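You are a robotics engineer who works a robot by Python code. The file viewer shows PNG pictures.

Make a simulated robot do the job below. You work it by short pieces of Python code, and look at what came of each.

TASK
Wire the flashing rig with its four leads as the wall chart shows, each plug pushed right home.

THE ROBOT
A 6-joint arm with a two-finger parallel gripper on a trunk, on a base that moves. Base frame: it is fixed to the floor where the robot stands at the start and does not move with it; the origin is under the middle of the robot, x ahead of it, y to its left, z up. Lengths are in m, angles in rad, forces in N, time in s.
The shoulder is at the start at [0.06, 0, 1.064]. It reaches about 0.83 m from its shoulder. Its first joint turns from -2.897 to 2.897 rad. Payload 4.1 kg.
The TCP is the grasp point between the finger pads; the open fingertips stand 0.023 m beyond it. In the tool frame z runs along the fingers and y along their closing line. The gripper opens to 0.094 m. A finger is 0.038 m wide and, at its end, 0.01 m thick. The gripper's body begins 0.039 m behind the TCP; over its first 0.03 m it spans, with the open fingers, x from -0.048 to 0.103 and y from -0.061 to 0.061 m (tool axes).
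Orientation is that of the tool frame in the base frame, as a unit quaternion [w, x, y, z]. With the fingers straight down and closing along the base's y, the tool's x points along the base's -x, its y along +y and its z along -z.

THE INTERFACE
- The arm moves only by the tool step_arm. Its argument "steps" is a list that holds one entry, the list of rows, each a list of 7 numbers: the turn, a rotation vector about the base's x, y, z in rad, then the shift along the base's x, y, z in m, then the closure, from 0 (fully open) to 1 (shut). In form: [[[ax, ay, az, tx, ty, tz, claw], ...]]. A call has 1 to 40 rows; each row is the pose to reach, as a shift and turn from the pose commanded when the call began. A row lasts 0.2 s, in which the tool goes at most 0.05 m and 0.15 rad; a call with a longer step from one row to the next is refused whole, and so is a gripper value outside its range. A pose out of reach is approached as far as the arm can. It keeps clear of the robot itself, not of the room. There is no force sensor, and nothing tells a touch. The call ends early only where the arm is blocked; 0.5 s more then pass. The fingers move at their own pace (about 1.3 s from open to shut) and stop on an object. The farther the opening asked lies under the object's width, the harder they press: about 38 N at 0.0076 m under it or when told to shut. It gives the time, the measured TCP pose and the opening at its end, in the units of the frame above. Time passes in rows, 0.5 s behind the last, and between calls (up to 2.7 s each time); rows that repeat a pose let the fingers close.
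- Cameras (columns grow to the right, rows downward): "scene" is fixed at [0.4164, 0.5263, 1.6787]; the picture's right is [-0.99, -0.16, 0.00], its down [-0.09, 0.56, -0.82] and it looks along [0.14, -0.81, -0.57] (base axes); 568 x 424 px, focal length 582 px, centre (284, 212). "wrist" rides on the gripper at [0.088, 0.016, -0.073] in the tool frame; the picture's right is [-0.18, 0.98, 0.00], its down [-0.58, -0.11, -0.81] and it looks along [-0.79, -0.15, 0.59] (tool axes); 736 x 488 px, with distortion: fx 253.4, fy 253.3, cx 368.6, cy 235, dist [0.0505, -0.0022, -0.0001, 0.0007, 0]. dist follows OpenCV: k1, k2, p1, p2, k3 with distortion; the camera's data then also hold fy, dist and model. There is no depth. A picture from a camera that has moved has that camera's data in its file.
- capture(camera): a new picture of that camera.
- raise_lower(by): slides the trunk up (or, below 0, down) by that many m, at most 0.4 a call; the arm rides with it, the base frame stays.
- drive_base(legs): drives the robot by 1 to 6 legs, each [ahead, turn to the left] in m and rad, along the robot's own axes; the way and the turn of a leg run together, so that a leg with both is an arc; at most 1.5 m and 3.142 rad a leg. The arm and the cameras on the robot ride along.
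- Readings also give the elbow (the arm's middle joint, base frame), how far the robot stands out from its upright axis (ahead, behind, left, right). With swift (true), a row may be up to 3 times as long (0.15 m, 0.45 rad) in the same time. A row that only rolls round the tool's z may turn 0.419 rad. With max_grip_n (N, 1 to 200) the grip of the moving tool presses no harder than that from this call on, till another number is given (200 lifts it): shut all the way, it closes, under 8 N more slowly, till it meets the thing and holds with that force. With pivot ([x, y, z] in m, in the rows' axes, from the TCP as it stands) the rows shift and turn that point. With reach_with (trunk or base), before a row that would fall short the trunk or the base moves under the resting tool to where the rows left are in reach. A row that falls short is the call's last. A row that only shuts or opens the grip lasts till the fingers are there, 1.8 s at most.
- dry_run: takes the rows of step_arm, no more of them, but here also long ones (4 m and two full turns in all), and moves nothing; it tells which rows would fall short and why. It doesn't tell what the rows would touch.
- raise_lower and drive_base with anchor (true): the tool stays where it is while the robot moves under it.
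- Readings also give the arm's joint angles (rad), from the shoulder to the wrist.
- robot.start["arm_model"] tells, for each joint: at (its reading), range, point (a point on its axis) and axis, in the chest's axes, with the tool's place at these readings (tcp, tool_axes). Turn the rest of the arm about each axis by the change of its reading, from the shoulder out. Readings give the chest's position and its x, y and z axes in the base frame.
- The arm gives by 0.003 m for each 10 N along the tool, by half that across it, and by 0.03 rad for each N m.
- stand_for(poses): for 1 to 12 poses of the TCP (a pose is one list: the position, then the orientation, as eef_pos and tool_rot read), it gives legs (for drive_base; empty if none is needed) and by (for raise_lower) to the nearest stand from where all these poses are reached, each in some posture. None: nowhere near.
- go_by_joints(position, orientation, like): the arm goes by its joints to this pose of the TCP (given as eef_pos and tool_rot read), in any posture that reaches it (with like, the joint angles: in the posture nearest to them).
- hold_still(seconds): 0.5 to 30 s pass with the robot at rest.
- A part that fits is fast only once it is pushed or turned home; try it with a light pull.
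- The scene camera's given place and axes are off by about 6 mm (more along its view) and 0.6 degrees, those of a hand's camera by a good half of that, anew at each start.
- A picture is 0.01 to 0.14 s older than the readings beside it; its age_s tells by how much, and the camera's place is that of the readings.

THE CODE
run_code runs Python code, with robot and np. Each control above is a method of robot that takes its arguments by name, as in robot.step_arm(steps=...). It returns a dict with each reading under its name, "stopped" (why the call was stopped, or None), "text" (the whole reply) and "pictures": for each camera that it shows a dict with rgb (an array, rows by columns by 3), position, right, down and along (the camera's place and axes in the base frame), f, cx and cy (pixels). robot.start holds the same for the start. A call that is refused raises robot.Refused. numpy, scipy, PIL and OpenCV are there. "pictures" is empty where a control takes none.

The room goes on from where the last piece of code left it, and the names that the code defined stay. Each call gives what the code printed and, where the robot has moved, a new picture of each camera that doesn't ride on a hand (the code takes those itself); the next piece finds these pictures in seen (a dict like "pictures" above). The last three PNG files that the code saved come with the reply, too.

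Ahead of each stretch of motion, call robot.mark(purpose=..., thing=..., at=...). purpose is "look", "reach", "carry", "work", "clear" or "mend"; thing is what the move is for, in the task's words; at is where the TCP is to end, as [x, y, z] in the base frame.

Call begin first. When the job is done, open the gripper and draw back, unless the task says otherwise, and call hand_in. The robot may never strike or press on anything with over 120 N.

Request:
begin()

```text
The code runs in /workdir/runs/start0.
time_s: 0.0
eef_pos: [0.323, 0.2636, 1.1712]
tool_rot: [0.0, 0.0, 1.0, 0.0]
opening: 0.0939
joint angles: [-0.782, -0.005, 0.0, 1.766, 0.0, 1.381, 0.782]
elbow: [0.0824, 0.0254, 1.3756]
trunk travel left (down, up): [-0.494, 0.096]
robot x, y, heading: [0.0013, 0.0038, 0.007]
stands out: [0.377, 0.255, 0.323, 0.268]
chest position: [-0.0002, 0.0007, 1.0652]
chest axes: [[1.0, 0.0, 0.0], [0.0, 1.0, -0.0001], [0.0, 0.0001, 1.0]]
at 0 s; pictures: scene
```

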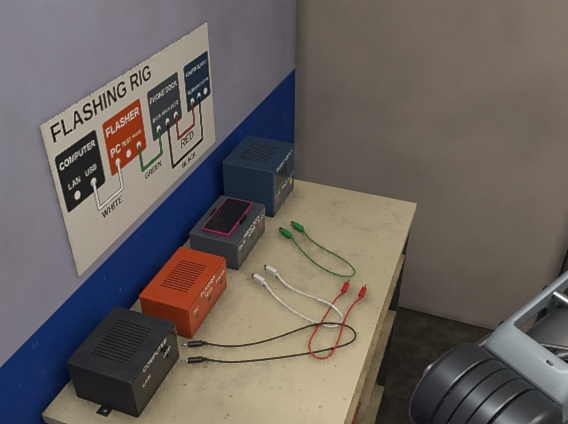

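```python
import json, os
from PIL import Image
s=robot.start
for k,v in s.items():
    if k!='pictures': print(k, v)
print(s['pictures'].keys())
for k,p in s['pictures'].items():
    print({a:b for a,b in p.items() if a!='rgb'})
w=robot.capture(camera='wrist')
print(w.keys())
p=w['pictures']['wrist']
print({a:b for a,b in p.items() if a!='rgb'})
Image.fromarray(p['rgb']).save('w0.png')
im=Image.fromarray(s['pictures']['scene']['rgb'])
im.resize((568*3,424*3),Image.LANCZOS).save('s0.png')
```

```text
stopped None
text time_s: 0.0
eef_pos: [0.323, 0.2636, 1.1712]
tool_rot: [0.0, 0.0, 1.0, 0.0]
opening: 0.0939
joint angles: [-0.782, -0.005, 0.0, 1.766, 0.0, 1.381, 0.782]
elbow: [0.0824, 0.0254, 1.3756]
trunk travel left (down, up): [-0.494, 0.096]
robot x, y, heading: [0.0013, 0.0038, 0.007]
stands out: [0.377, 0.255, 0.323, 0.268]
chest position: [-0.0002, 0.0007, 1.0652]
chest axes: [[1.0, 0.0, 0.0], [0.0, 1.0, -0.0001], [0.0, 0.0001, 1.0]]
time_s 0.0
eef_pos [0.323, 0.2636, 1.1712]
tool_rot [0.0, 0.0, 1.0, 0.0]
opening 0.0939
joint angles [-0.782, -0.005, 0.0, 1.766, 0.0, 1.381, 0.782]
elbow [0.0824, 0.0254, 1.3756]
trunk travel left (down, up) [-0.494, 0.096]
robot x, y, heading [0.0013, 0.0038, 0.007]
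stands out [0.377, 0.255, 0.323, 0.268]
chest position [-0.0002, 0.0007, 1.0652]
chest axes [[1.0, 0.0, 0.0], [0.0, 1.0, -0.0001], [0.0, 0.0001, 1.0]]
arm_model {'at': [-0.78226, -0.00593, 0.0, 1.7661, 0.0, 1.38143, 0.78243], 'range': [[-2.86234, 2.86234], [-1.46608, 2.05949], [0.0, 0.0], [0.03491, 2.56563], [-2.86234, 2.86234], [-2.00713, 2.00713], [-3.00197, 3.00197]], 'point': [[0.06, -0.0001, -0.1608], [0.06, -0.0001, 0.0001], [0.0596, -0.0005, 0.0937], [0.0844, 0.0241, 0.3124], [0.1644, 0.1035, 0.3277], [0.3239, 0.2621, 0.2846], [0.3239, 0.2621, 0.2146]], 'axis': [[0.0, 0.0001, -1.0], [-0.7049, 0.7093, 0.0001], [0.0, 0.0, 0.0], [-0.7049, 0.7093, 0.0001], [0.6966, 0.6923, -0.1882], [-0.7049, 0.7093, 0.0], [0.0, 0.0, -1.0]], 'slides': [False, False, False, False, False, False, False], 'tcp': [0.3239, 0.2621, 0.1076], 'tool_axes': [[-1.0, 0.0001, 0.0], [0.0001, 1.0, 0.0], [0.0, 0.0, -1.0]]}
dict_keys(['scene', 'wrist'])
{'position': array([0.4164, 0.5263, 1.6787]), 'right': array([-0.9863, -0.1648,  0.    ]), 'down': array([-0.0933,  0.5581, -0.8245]), 'along': array([ 0.1359, -0.8133, -0.5658]), 'f': 582.5, 'cx': 284.0, 'cy': 212.0, 'age_s': 0.018}
{'position': array([0.237 , 0.2785, 1.2453]), 'right': array([1.851e-01, 9.827e-01, 9.000e-04]), 'down': array([ 0.5799, -0.1099,  0.8073]), 'along': array([ 0.7934, -0.149 , -0.5902]), 'f': 253.4, 'cx': 368.6, 'cy': 235.0, 'fy': 253.3, 'dist': array([ 0.0505, -0.0022, -0.0001,  0.0007,  0.    ]), 'model': 'radial', 'age_s': 0.047}
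dict_keys(['stopped', 'text', 'taken', 'pictures'])
{'position': array([0.237 , 0.2785, 1.2453]), 'right': array([1.851e-01, 9.827e-01, 9.000e-04]), 'down': array([ 0.5799, -0.1099,  0.8073]), 'along': array([ 0.7934, -0.149 , -0.5902]), 'f': 253.4, 'cx': 368.6, 'cy': 235.0, 'fy': 253.3, 'dist': array([ 0.0505, -0.0022, -0.0001,  0.0007,  0.    ]), 'model': 'radial', 'age_s': 0.047}
at 0 s; pictures: w0.png, s0.png
```

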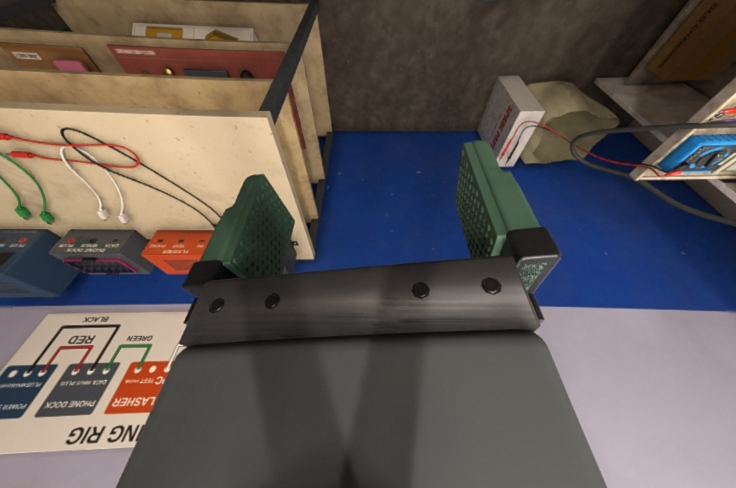

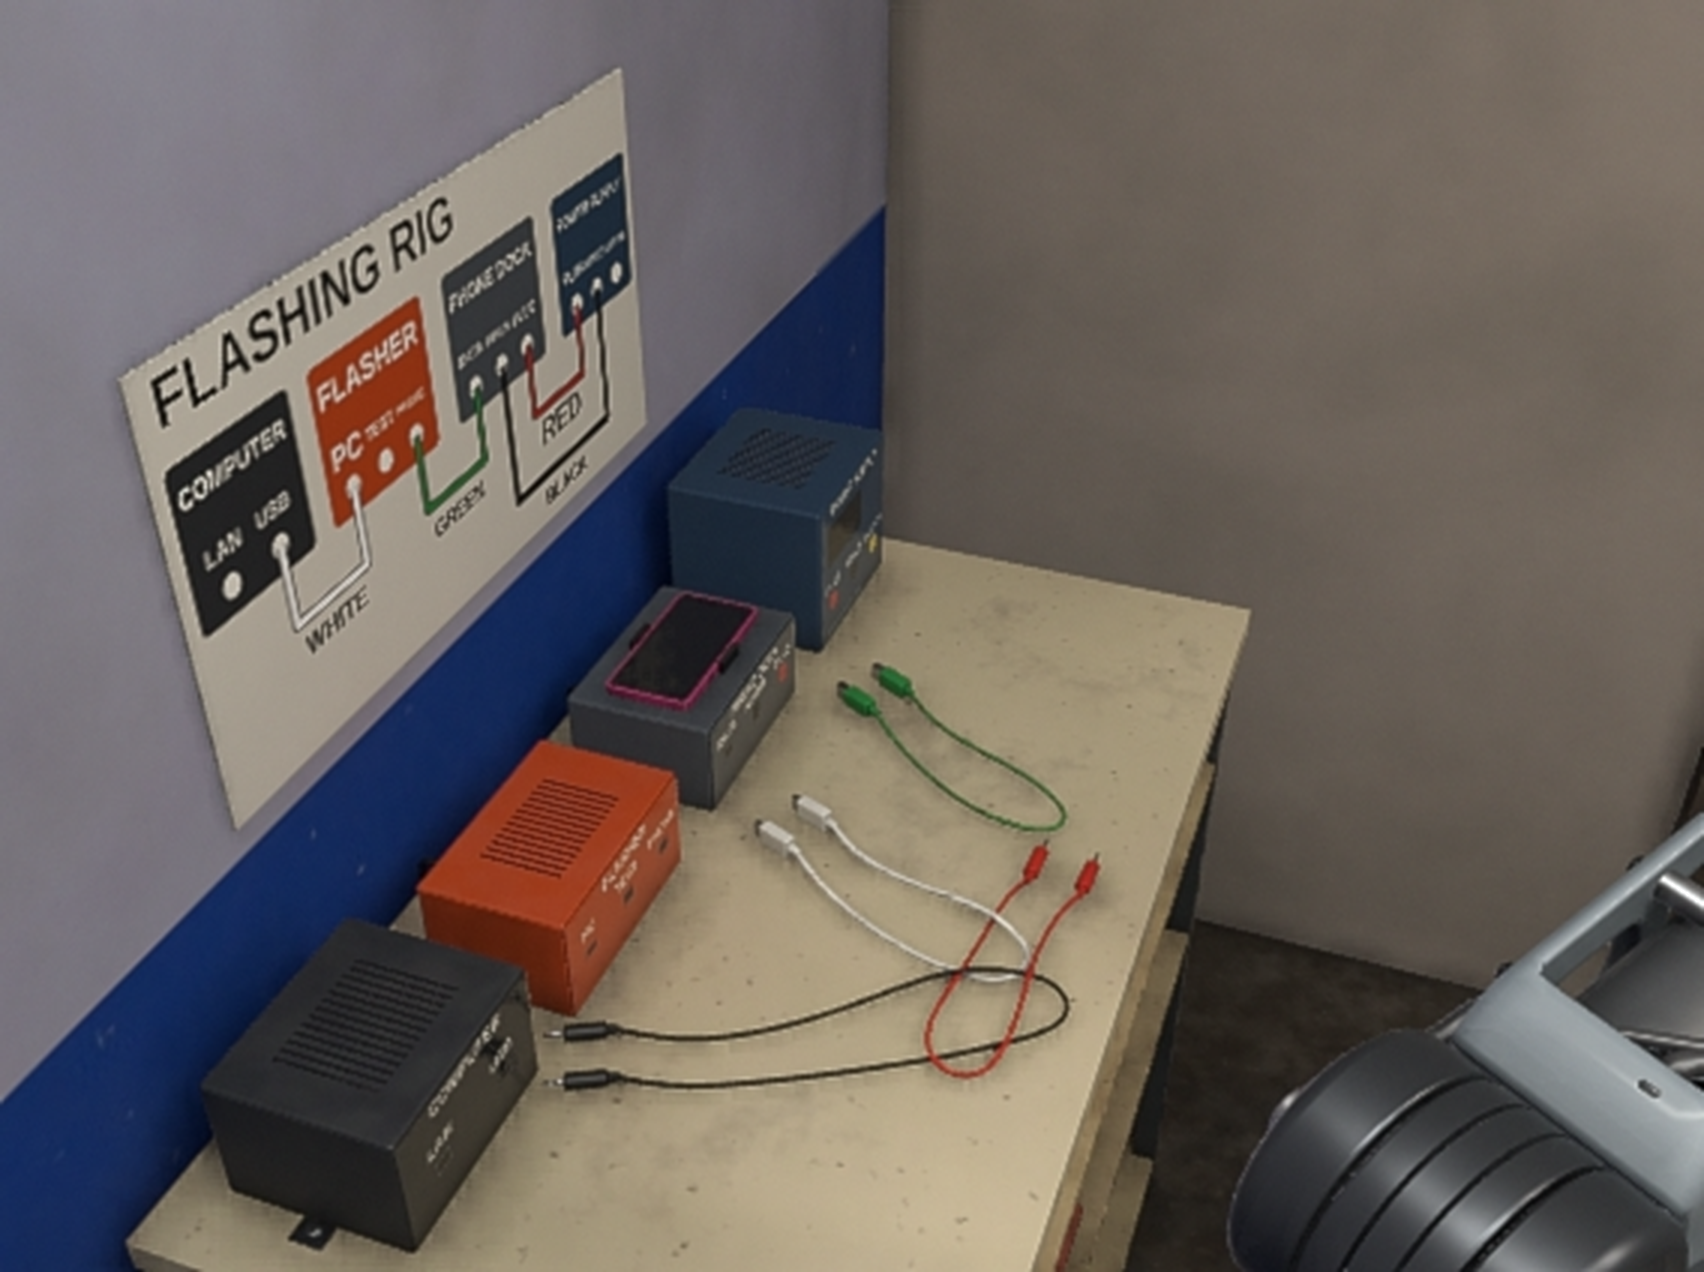

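```python
import cv2
from scipy.spatial.transform import Rotation as Rot
S0=s['pictures']['scene']; W0=p
def ray(P,u,v):
    if 'dist' in P:
        K=np.array([[P['f'],0,P['cx']],[0,P['fy'],P['cy']],[0,0,1]])
        xy=cv2.undistortPoints(np.array([[[u,v]]],float),K,np.array(P['dist'],float))[0,0]
    else:
        xy=((u-P['cx'])/P['f'],(v-P['cy'])/P['f'])
    d=np.array(P['along'])+xy[0]*np.array(P['right'])+xy[1]*np.array(P['down'])
    return np.array(P['position'],float),d/np.linalg.norm(d)
def proj(P,X):
    X=np.atleast_2d(np.array(X,float))-P['position']
    z=X@P['along']; x=X@P['right']/z; y=X@P['down']/z
    if 'dist' in P:
        k1,k2,p1,p2,k3=P['dist']; r2=x*x+y*y
        g=1+k1*r2+k2*r2*r2+k3*r2**3
        xd=x*g+2*p1*x*y+p2*(r2+2*x*x); yd=y*g+p1*(r2+2*y*y)+2*p2*x*y
        return np.c_[P['cx']+P['f']*xd,P['cy']+P['fy']*yd].squeeze()
    return np.c_[P['cx']+P['f']*x,P['cy']+P['f']*y].squeeze()
def tri(*obs):
    A=np.zeros((3,3));b=np.zeros(3);rs=[]
    for P,u,v in obs:
        o,d=ray(P,u,v);M=np.eye(3)-np.outer(d,d);A+=M;b+=M@o;rs.append((o,M))
    X=np.linalg.solve(A,b)
    return X,[float(np.linalg.norm(M@(X-o))) for o,M in rs]
def onplane(P,u,v,val,ax=2):
    o,d=ray(P,u,v);return o+d*(val-o[ax])/d[ax]
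def crop(P,u0,v0,u1,v1,k,name,grid=True,rot=False,gamma=1.0):
    a=P['rgb'][v0:v1,u0:u1]
    if gamma!=1: a=(255*(a/255.)**gamma).astype(np.uint8)
    a=cv2.resize(a,None,fx=k,fy=k,interpolation=cv2.INTER_CUBIC)
    a=np.ascontiguousarray(a)
    if grid:
        st=10 if k>=6 else 20
        for u in range((u0//st+1)*st,u1,st):
            x=int((u-u0+.5)*k);cv2.line(a,(x,0),(x,8),(255,255,0),1);cv2.putText(a,str(u),(x-12,20),0,0.4,(255,255,0),1)
        for v in range((v0//st+1)*st,v1,st):
            y=int((v-v0+.5)*k);cv2.line(a,(0,y),(8,y),(255,255,0),1);cv2.putText(a,str(v),(10,y+4),0,0.4,(255,255,0),1)
    if rot: a=a[::-1,::-1]
    Image.fromarray(a).save(name)
crop(W0,0,100,320,300,5,'a.png')
crop(W0,0,290,220,470,6,'b.png',rot=True,grid=False)
crop(S0,160,180,390,390,6,'c.png')
```

```text
at 0 s; pictures: a.png, b.png, c.png
```

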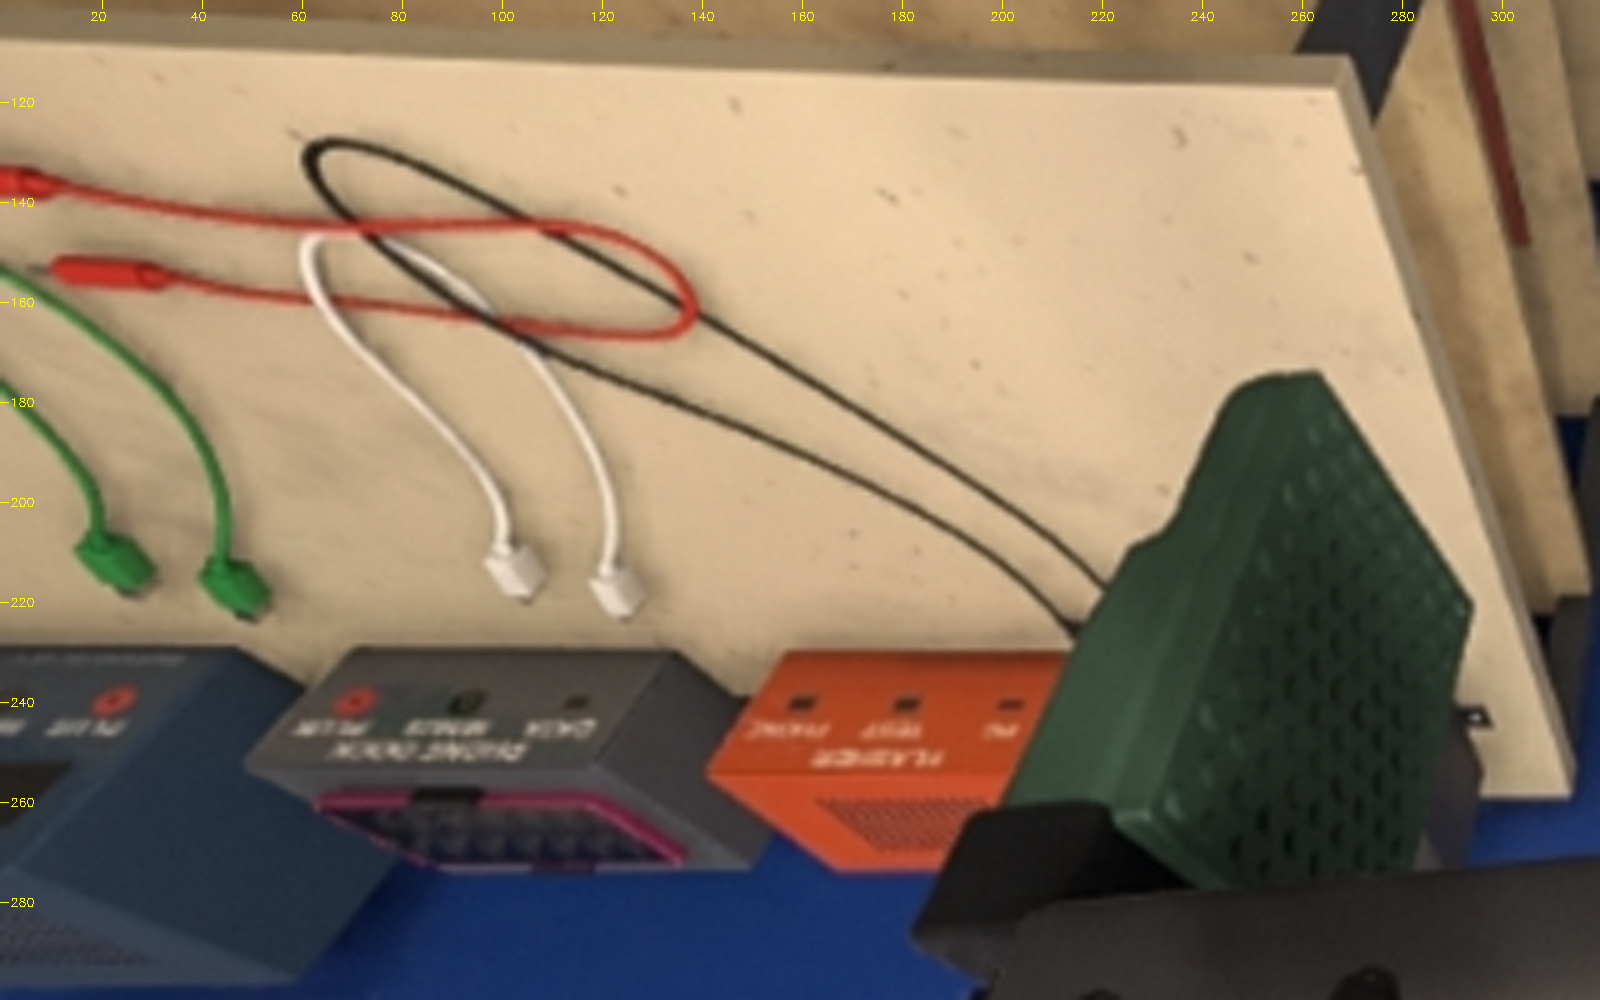

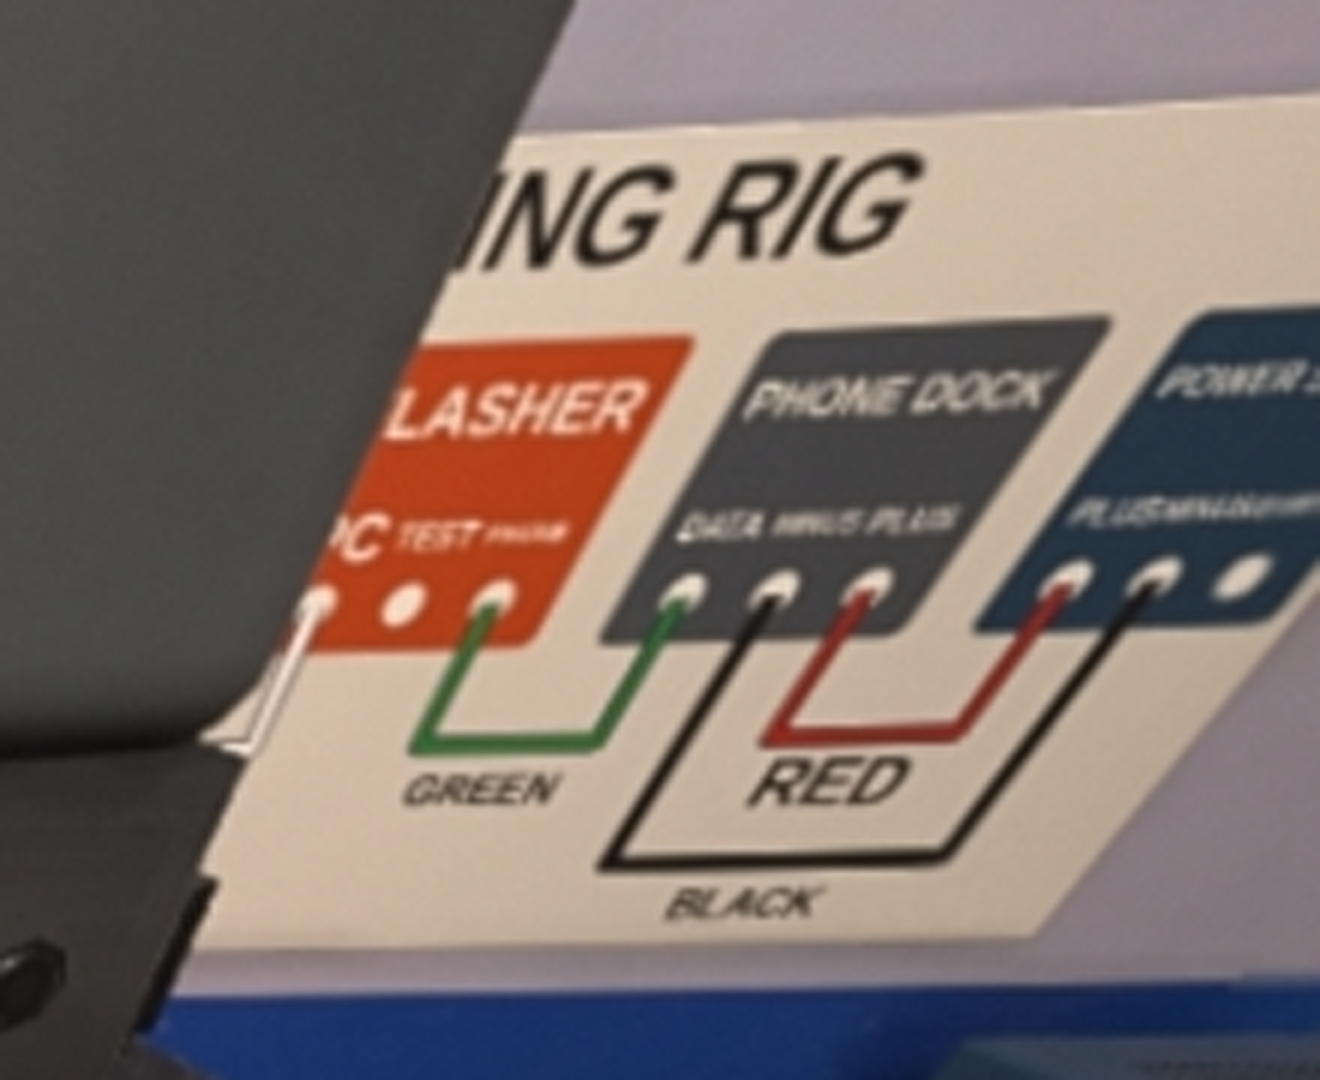

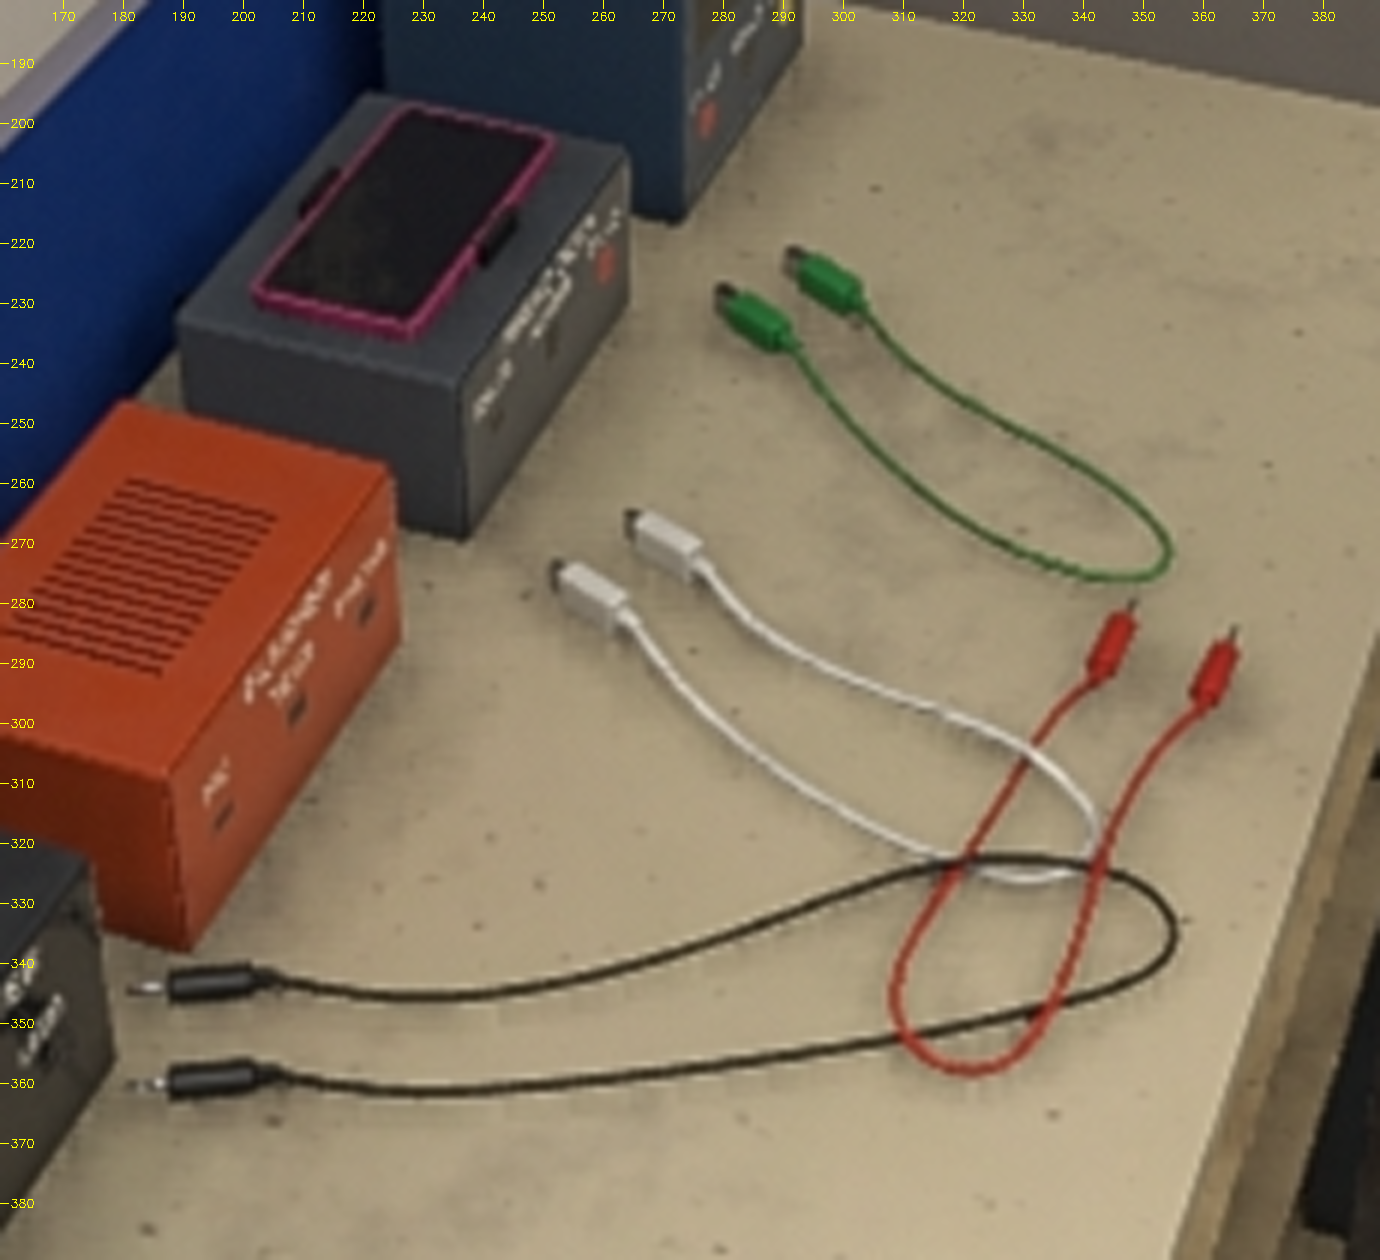

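```python
np.set_printoptions(precision=4,suppress=True,linewidth=150)
C={'or_top':((224,257.5),(141,254)),'or_bot':((226.5,286),(157,230)),'dk_top':((236,243),(119,253)),'dk_bot':((236.5,269.5),(135,230)),
'dk_top2':((264,204),(48.5,252.5)),'dk_bot2':((264.5,230),(70.5,229)),'dkPLUS':((260,223.5),(70.5,239.7)),'psPLUS':((277,199.3),(22,239.5)),
'PC':((196.5,315),(201.5,240.5)),'TEST':((208.7,297.5),(180.7,240.4)),'PHONE':((220.3,281),(160,240.2)),'DATA':((242,249.5),(114.8,240)),'dkMINUS':((251.3,236.5),(92.8,239.7)),
'w1':((258.5,278.5),(122.7,217.5)),'w2':((270.7,270),(102.5,213.5)),'g1':((285.5,233),(46.5,217)),'g2':((297.5,226.5),(22.5,212)),'r1':((344.7,287.5),(19.5,154)),'ps_bot':((272.5,216.5),(46.5,229))}
for k,(a,b) in C.items():
    X,e=tri((S0,*a),(W0,*b));print(k,X,np.round(e,4))
crop(S0,40,290,220,424,8,'a.png',gamma=0.6)
crop(S0,210,125,320,235,10,'b.png',gamma=0.7)
```

```text
or_top [ 0.7122 -0.4356  0.8708] [0.0023 0.0023]
or_bot [ 0.7097 -0.43    0.7925] [0.0026 0.0026]
dk_top [ 0.6995 -0.4906  0.8692] [0.004 0.004]
dk_bot [ 0.7018 -0.4935  0.7894] [0.0027 0.0027]
dk_top2 [ 0.6696 -0.6653  0.8642] [0.0044 0.0044]
dk_bot2 [ 0.6682 -0.6596  0.7879] [0.0038 0.0038]
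dkPLUS [ 0.6747 -0.639   0.8228] [0.0033 0.0033]
psPLUS [ 0.6526 -0.7571  0.8216] [0.0037 0.0037]
PC [ 0.7364 -0.2962  0.8282] [0.0016 0.0016]
TEST [ 0.7262 -0.3518  0.8275] [0.0015 0.0015]
PHONE [ 0.7157 -0.4069  0.8269] [0.0022 0.0022]
DATA [ 0.6946 -0.5256  0.8251] [0.0029 0.0029]
dkMINUS [ 0.6842 -0.5813  0.8238] [0.0027 0.0027]
w1 [ 0.6425 -0.4626  0.7966] [0.0027 0.0027]
w2 [ 0.6208 -0.4972  0.7959] [0.003 0.003]
g1 [ 0.6116 -0.6506  0.7922] [0.0034 0.0034]
g2 [ 0.5859 -0.6829  0.7923] [0.0039 0.0039]
r1 [ 0.445  -0.4675  0.7953] [0.0016 0.0016]
ps_bot [ 0.6601 -0.7273  0.7845] [0.0042 0.0042]
at 0 s; pictures: a.png, b.png
```

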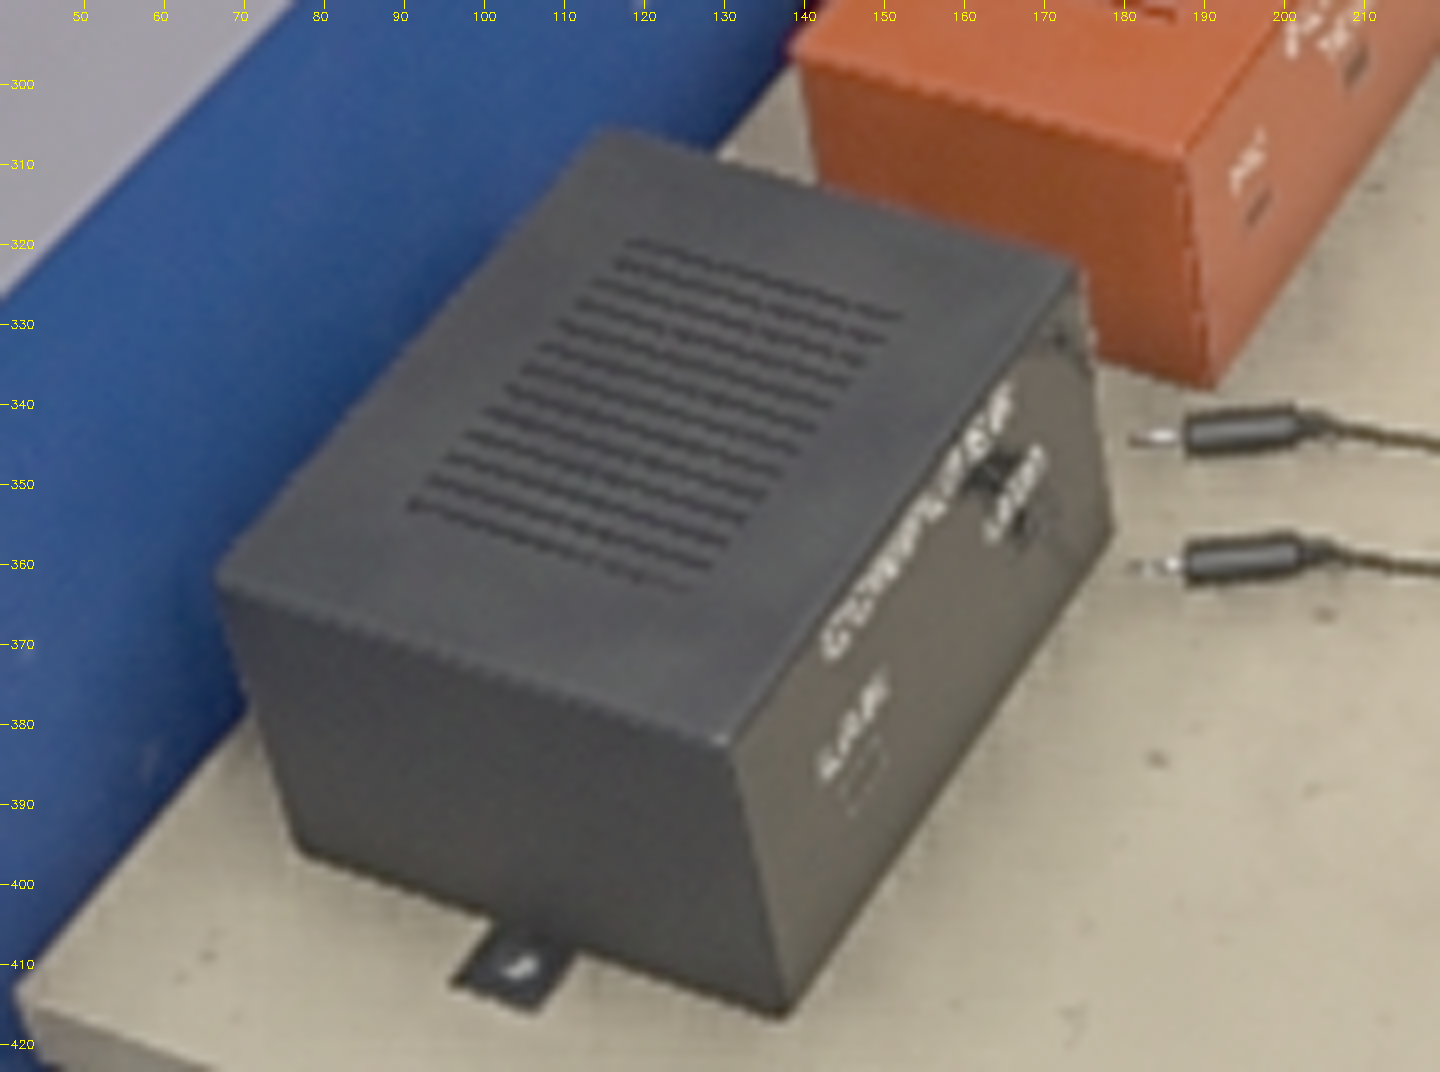

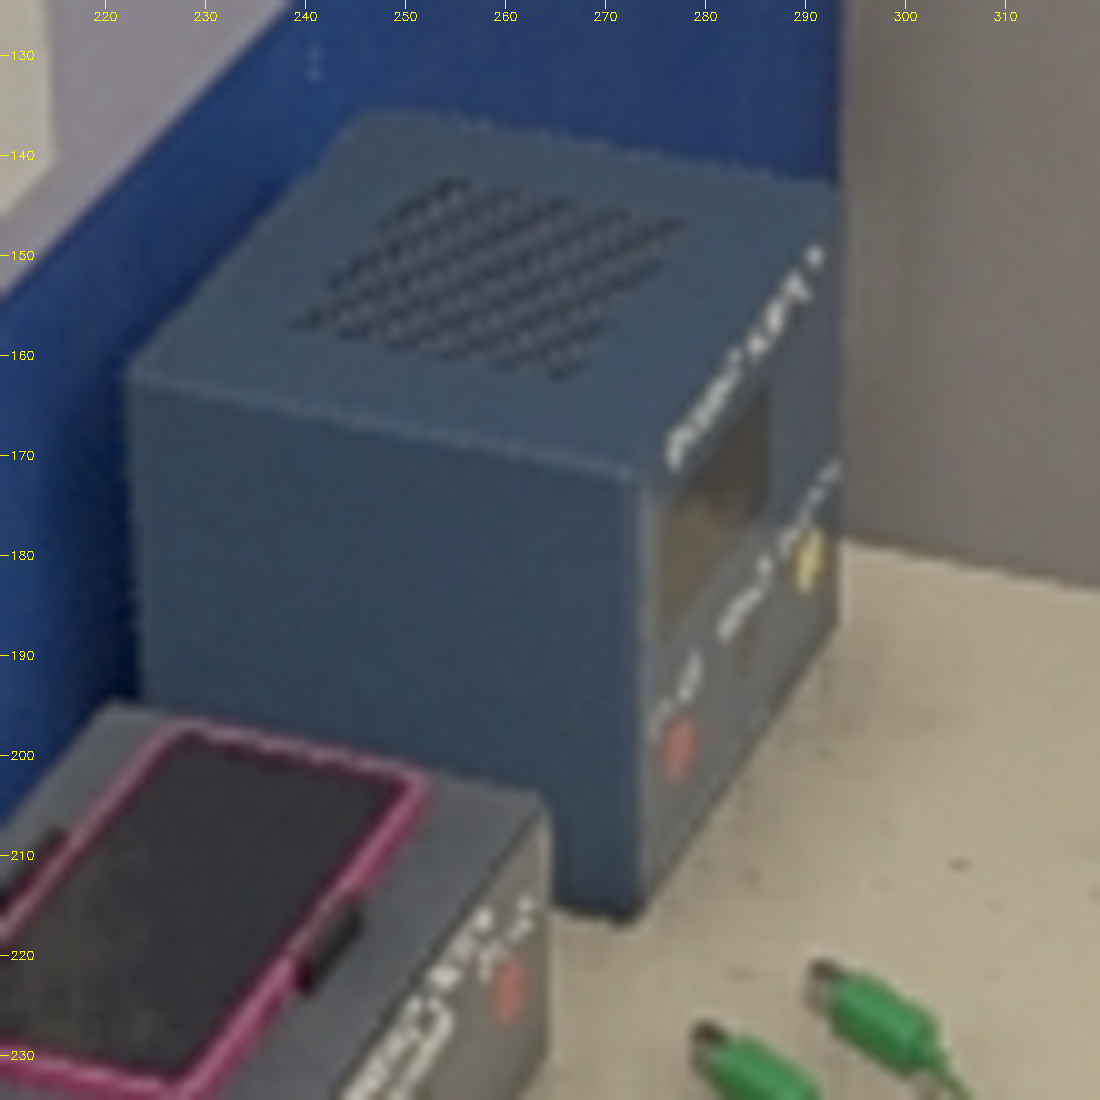

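```python
ZT=0.790
yaw=np.radians(-10.3)
nA=np.array([np.cos(yaw),np.sin(yaw),0]); nB=np.array([-np.sin(yaw),np.cos(yaw),0]); nZ=np.array([0,0,1.])
def toB(X): X=np.array(X);return np.array([X@nA,X@nB,X[2]])
def frB(a,b,z): return a*nA+b*nB+z*nZ
for k,(u,v) in {'front far corner':(416.5,203),'front near':(344,423),'back near corner':(42,413),'back far':(294,178.5),'comp bot L':(137.5,417),'comp bot R':(178.5,357),'or bot L':(191,338),'or bot R':(226.5,286),'dk bot L':(236.5,269.5),'dk bot R':(264.5,230),'ps bot L':(272.5,216.5),'ps bot R':(293.5,187)}.items():
    X=onplane(S0,u,v,ZT);print(k,X,toB(X))
print('wrist front corner',toB(onplane(W0,266.5,117.5,ZT)),toB(onplane(W0,0,111,ZT)),toB(onplane(W0,314,259,ZT)))
def onface(P,u,v,a):
    o,d=ray(P,u,v);return o+d*(a-o@nA)/(d@nA)
for k,(u,v) in {'comp top L':(130.5,382),'comp top R':(174.5,322.5),'USB':(167,355.5),'LAN':(147.5,386.5),'ps top':(273,172),'psMINUS':(284,189.5),'EARTH':(290.3,180.3)}.items():
    print(k,toB(onface(S0,u,v,0.7775)))
for k,(a,b) in C.items(): print(k,toB(tri((S0,*a),(W0,*b))[0]))
def topview(P,name,z=ZT+0.004,a0=0.35,a1=0.95,b0=-0.9,b1=0.15,res=0.00075,gamma=1):
    aa=np.arange(a1,a0,-res);bb=np.arange(b1,b0,-res)
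    Bm,Am=np.meshgrid(bb,aa)
    X=Am[...,None]*nA+Bm[...,None]*nB+z*nZ
    uv=proj(P,X.reshape(-1,3)).reshape(*Am.shape,2).astype(np.float32)
    rgb=P['rgb'] if gamma==1 else (255*(P['rgb']/255.)**gamma).astype(np.uint8)
    im=cv2.remap(rgb,uv[...,0],uv[...,1],cv2.INTER_CUBIC)
    st=0.05 if res>0.0003 else 0.01
    for a in np.arange(np.ceil(a0/st)*st,a1,st):
        y=int((a1-a)/res);cv2.line(im,(0,y),(10,y),(255,255,0),1);cv2.putText(im,'%.2f'%a,(12,y+4),0,0.4,(255,255,0),1)
    for b in np.arange(np.ceil(b0/st)*st,b1,st):
        x=int((b1-b)/res);cv2.line(im,(x,0),(x,10),(255,255,0),1);cv2.putText(im,'%.2f'%b,(x-18,22),0,0.4,(255,255,0),1)
    Image.fromarray(im).save(name);return im
topview(S0,'a.png');topview(W0,'b.png');
```

```text
front far corner [ 0.2766 -0.8547  0.79  ] [ 0.4249 -0.7914  0.79  ]
front near [ 0.4169 -0.1194  0.79  ] [ 0.4316 -0.043   0.79  ]
back near corner [ 0.953  -0.0509  0.79  ] [0.9468 0.1203 0.79  ]
back far [ 0.6296 -0.9279  0.79  ] [ 0.7853 -0.8004  0.79  ]
comp bot L [ 0.7809 -0.0711  0.79  ] [0.7811 0.0696 0.79  ]
comp bot R [ 0.7522 -0.2166  0.79  ] [ 0.7788 -0.0786  0.79  ]
or bot L [ 0.7427 -0.2694  0.79  ] [ 0.7789 -0.1323  0.79  ]
or bot R [ 0.7098 -0.4361  0.79  ] [ 0.7764 -0.3021  0.79  ]
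dk bot L [ 0.7008 -0.4964  0.79  ] [ 0.7783 -0.3631  0.79  ]
dk bot R [ 0.666  -0.6619  0.79  ] [ 0.7736 -0.5321  0.79  ]
ps bot L [ 0.6566 -0.7252  0.79  ] [ 0.7757 -0.5961  0.79  ]
ps bot R [ 0.6239 -0.881   0.79  ] [ 0.7713 -0.7553  0.79  ]
wrist front corner [0.4378 0.1269 0.79  ] [ 0.4381 -0.3226  0.79  ] [0.9465 0.1214 0.79  ]
comp top L [0.7775 0.0714 0.8881]
comp top R [ 0.7775 -0.0805  0.8838]
USB [ 0.7775 -0.0406  0.8349]
LAN [0.7775 0.0313 0.8297]
ps top [ 0.7775 -0.6086  0.9201]
psMINUS [ 0.7775 -0.6917  0.8179]
EARTH [ 0.7775 -0.7445  0.8174]
or_top [ 0.7786 -0.3012  0.8708]
or_bot [ 0.7751 -0.2962  0.7925]
dk_top [ 0.7759 -0.3577  0.8692]
dk_bot [ 0.7788 -0.36    0.7894]
dk_top2 [ 0.7778 -0.5349  0.8642]
dk_bot2 [ 0.7754 -0.5295  0.7879]
dkPLUS [ 0.7781 -0.5081  0.8228]
psPLUS [ 0.7774 -0.6282  0.8216]
PC [ 0.7775 -0.1598  0.8282]
TEST [ 0.7774 -0.2163  0.8275]
PHONE [ 0.7769 -0.2724  0.8269]
DATA [ 0.7774 -0.393   0.8251]
dkMINUS [ 0.7771 -0.4496  0.8238]
w1 [ 0.7149 -0.3402  0.7966]
w2 [ 0.6997 -0.3782  0.7959]
g1 [ 0.718  -0.5308  0.7922]
g2 [ 0.6985 -0.5672  0.7923]
r1 [ 0.5214 -0.3804  0.7953]
ps_bot [ 0.7795 -0.5975  0.7845]
at 0 s; pictures: a.png, b.png
```

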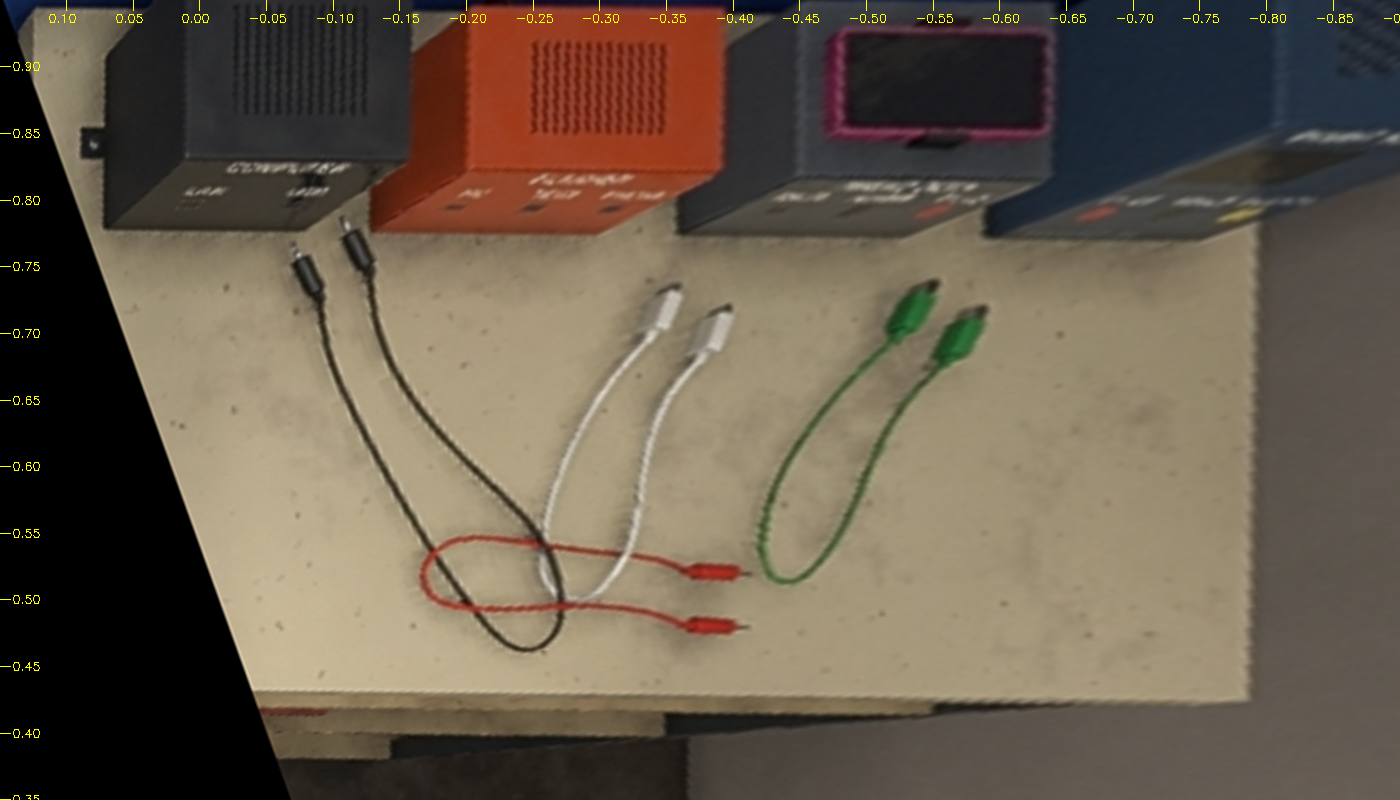

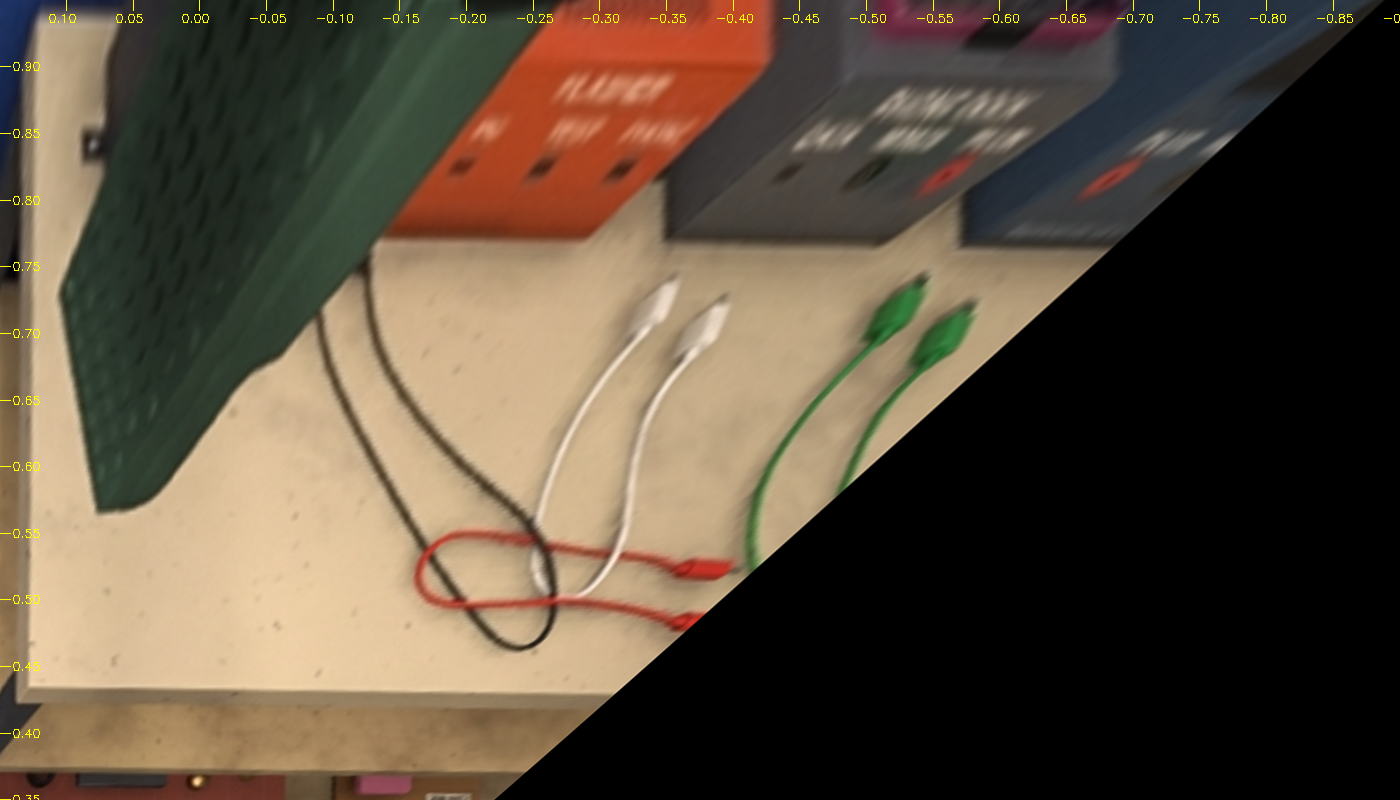

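```python
def qR(q): return Rot.from_quat([q[1],q[2],q[3],q[0]]).as_matrix()
def Rq(R):
    q=Rot.from_matrix(R).as_quat();return [float(q[3]),float(q[0]),float(q[1]),float(q[2])]
R0=qR(s['tool_rot']);p0=np.array(s['eef_pos'])
def toolcam(P,R,p):
    Q=dict(P);Q['position']=R.T@(P['position']-p)
    for k in('right','down','along'):Q[k]=R.T@P[k]
    return Q
TC=toolcam(W0,R0,p0);print({k:TC[k] for k in('position','right','down','along')})
crop(W0,170,130,380,340,6,'a.png',gamma=0.6);crop(W0,410,110,600,320,6,'b.png',gamma=0.6)
def Rtool(psi,th):
    # psi: heading of the plug (base yaw), th: lean of the fingers towards the plug's tip
    f=np.array([np.cos(psi),np.sin(psi),0]);l=np.array([-np.sin(psi),np.cos(psi),0])
    z=f*np.sin(th)-nZ*np.cos(th);x=np.cross(l,z)
    return np.c_[x,l,z]
poses=[]
th=np.radians(25)
for b in(-0.04,-0.685): poses.append(list(frB(0.755,b,0.848))+Rq(Rtool(yaw,th)))
for a,b,ps in[(0.52,-0.38,-90),(0.48,-0.38,-90),(0.74,-0.08,25),(0.70,-0.567,-30)]:
    poses.append(list(frB(a,b,0.82))+Rq(Rtool(yaw+np.radians(ps),th)))
r=robot.stand_for(poses=[[float(x) for x in q] for q in poses]);print(r['text'])
for uv in[(400,310),(480,335),(385,420),(412,400)]:print(toB(onplane(S0,*uv,0)))
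```

```text
{'position': array([ 0.086 ,  0.0149, -0.0741]), 'right': array([-0.1851,  0.9827, -0.0009]), 'down': array([-0.5799, -0.1099, -0.8073]), 'along': array([-0.7934, -0.149 ,  0.5902])}
legs: [[0.0, -1.374], [0.3824, 0.0], [0.0, 1.112]]
by: 0.0
[ 0.4574 -1.2037  0.    ]
[ 0.1388 -1.1714  0.    ]
[ 0.4084 -0.6654  0.    ]
[ 0.3368 -0.7767  0.    ]
at 0 s; pictures: scene, a.png, b.png
```

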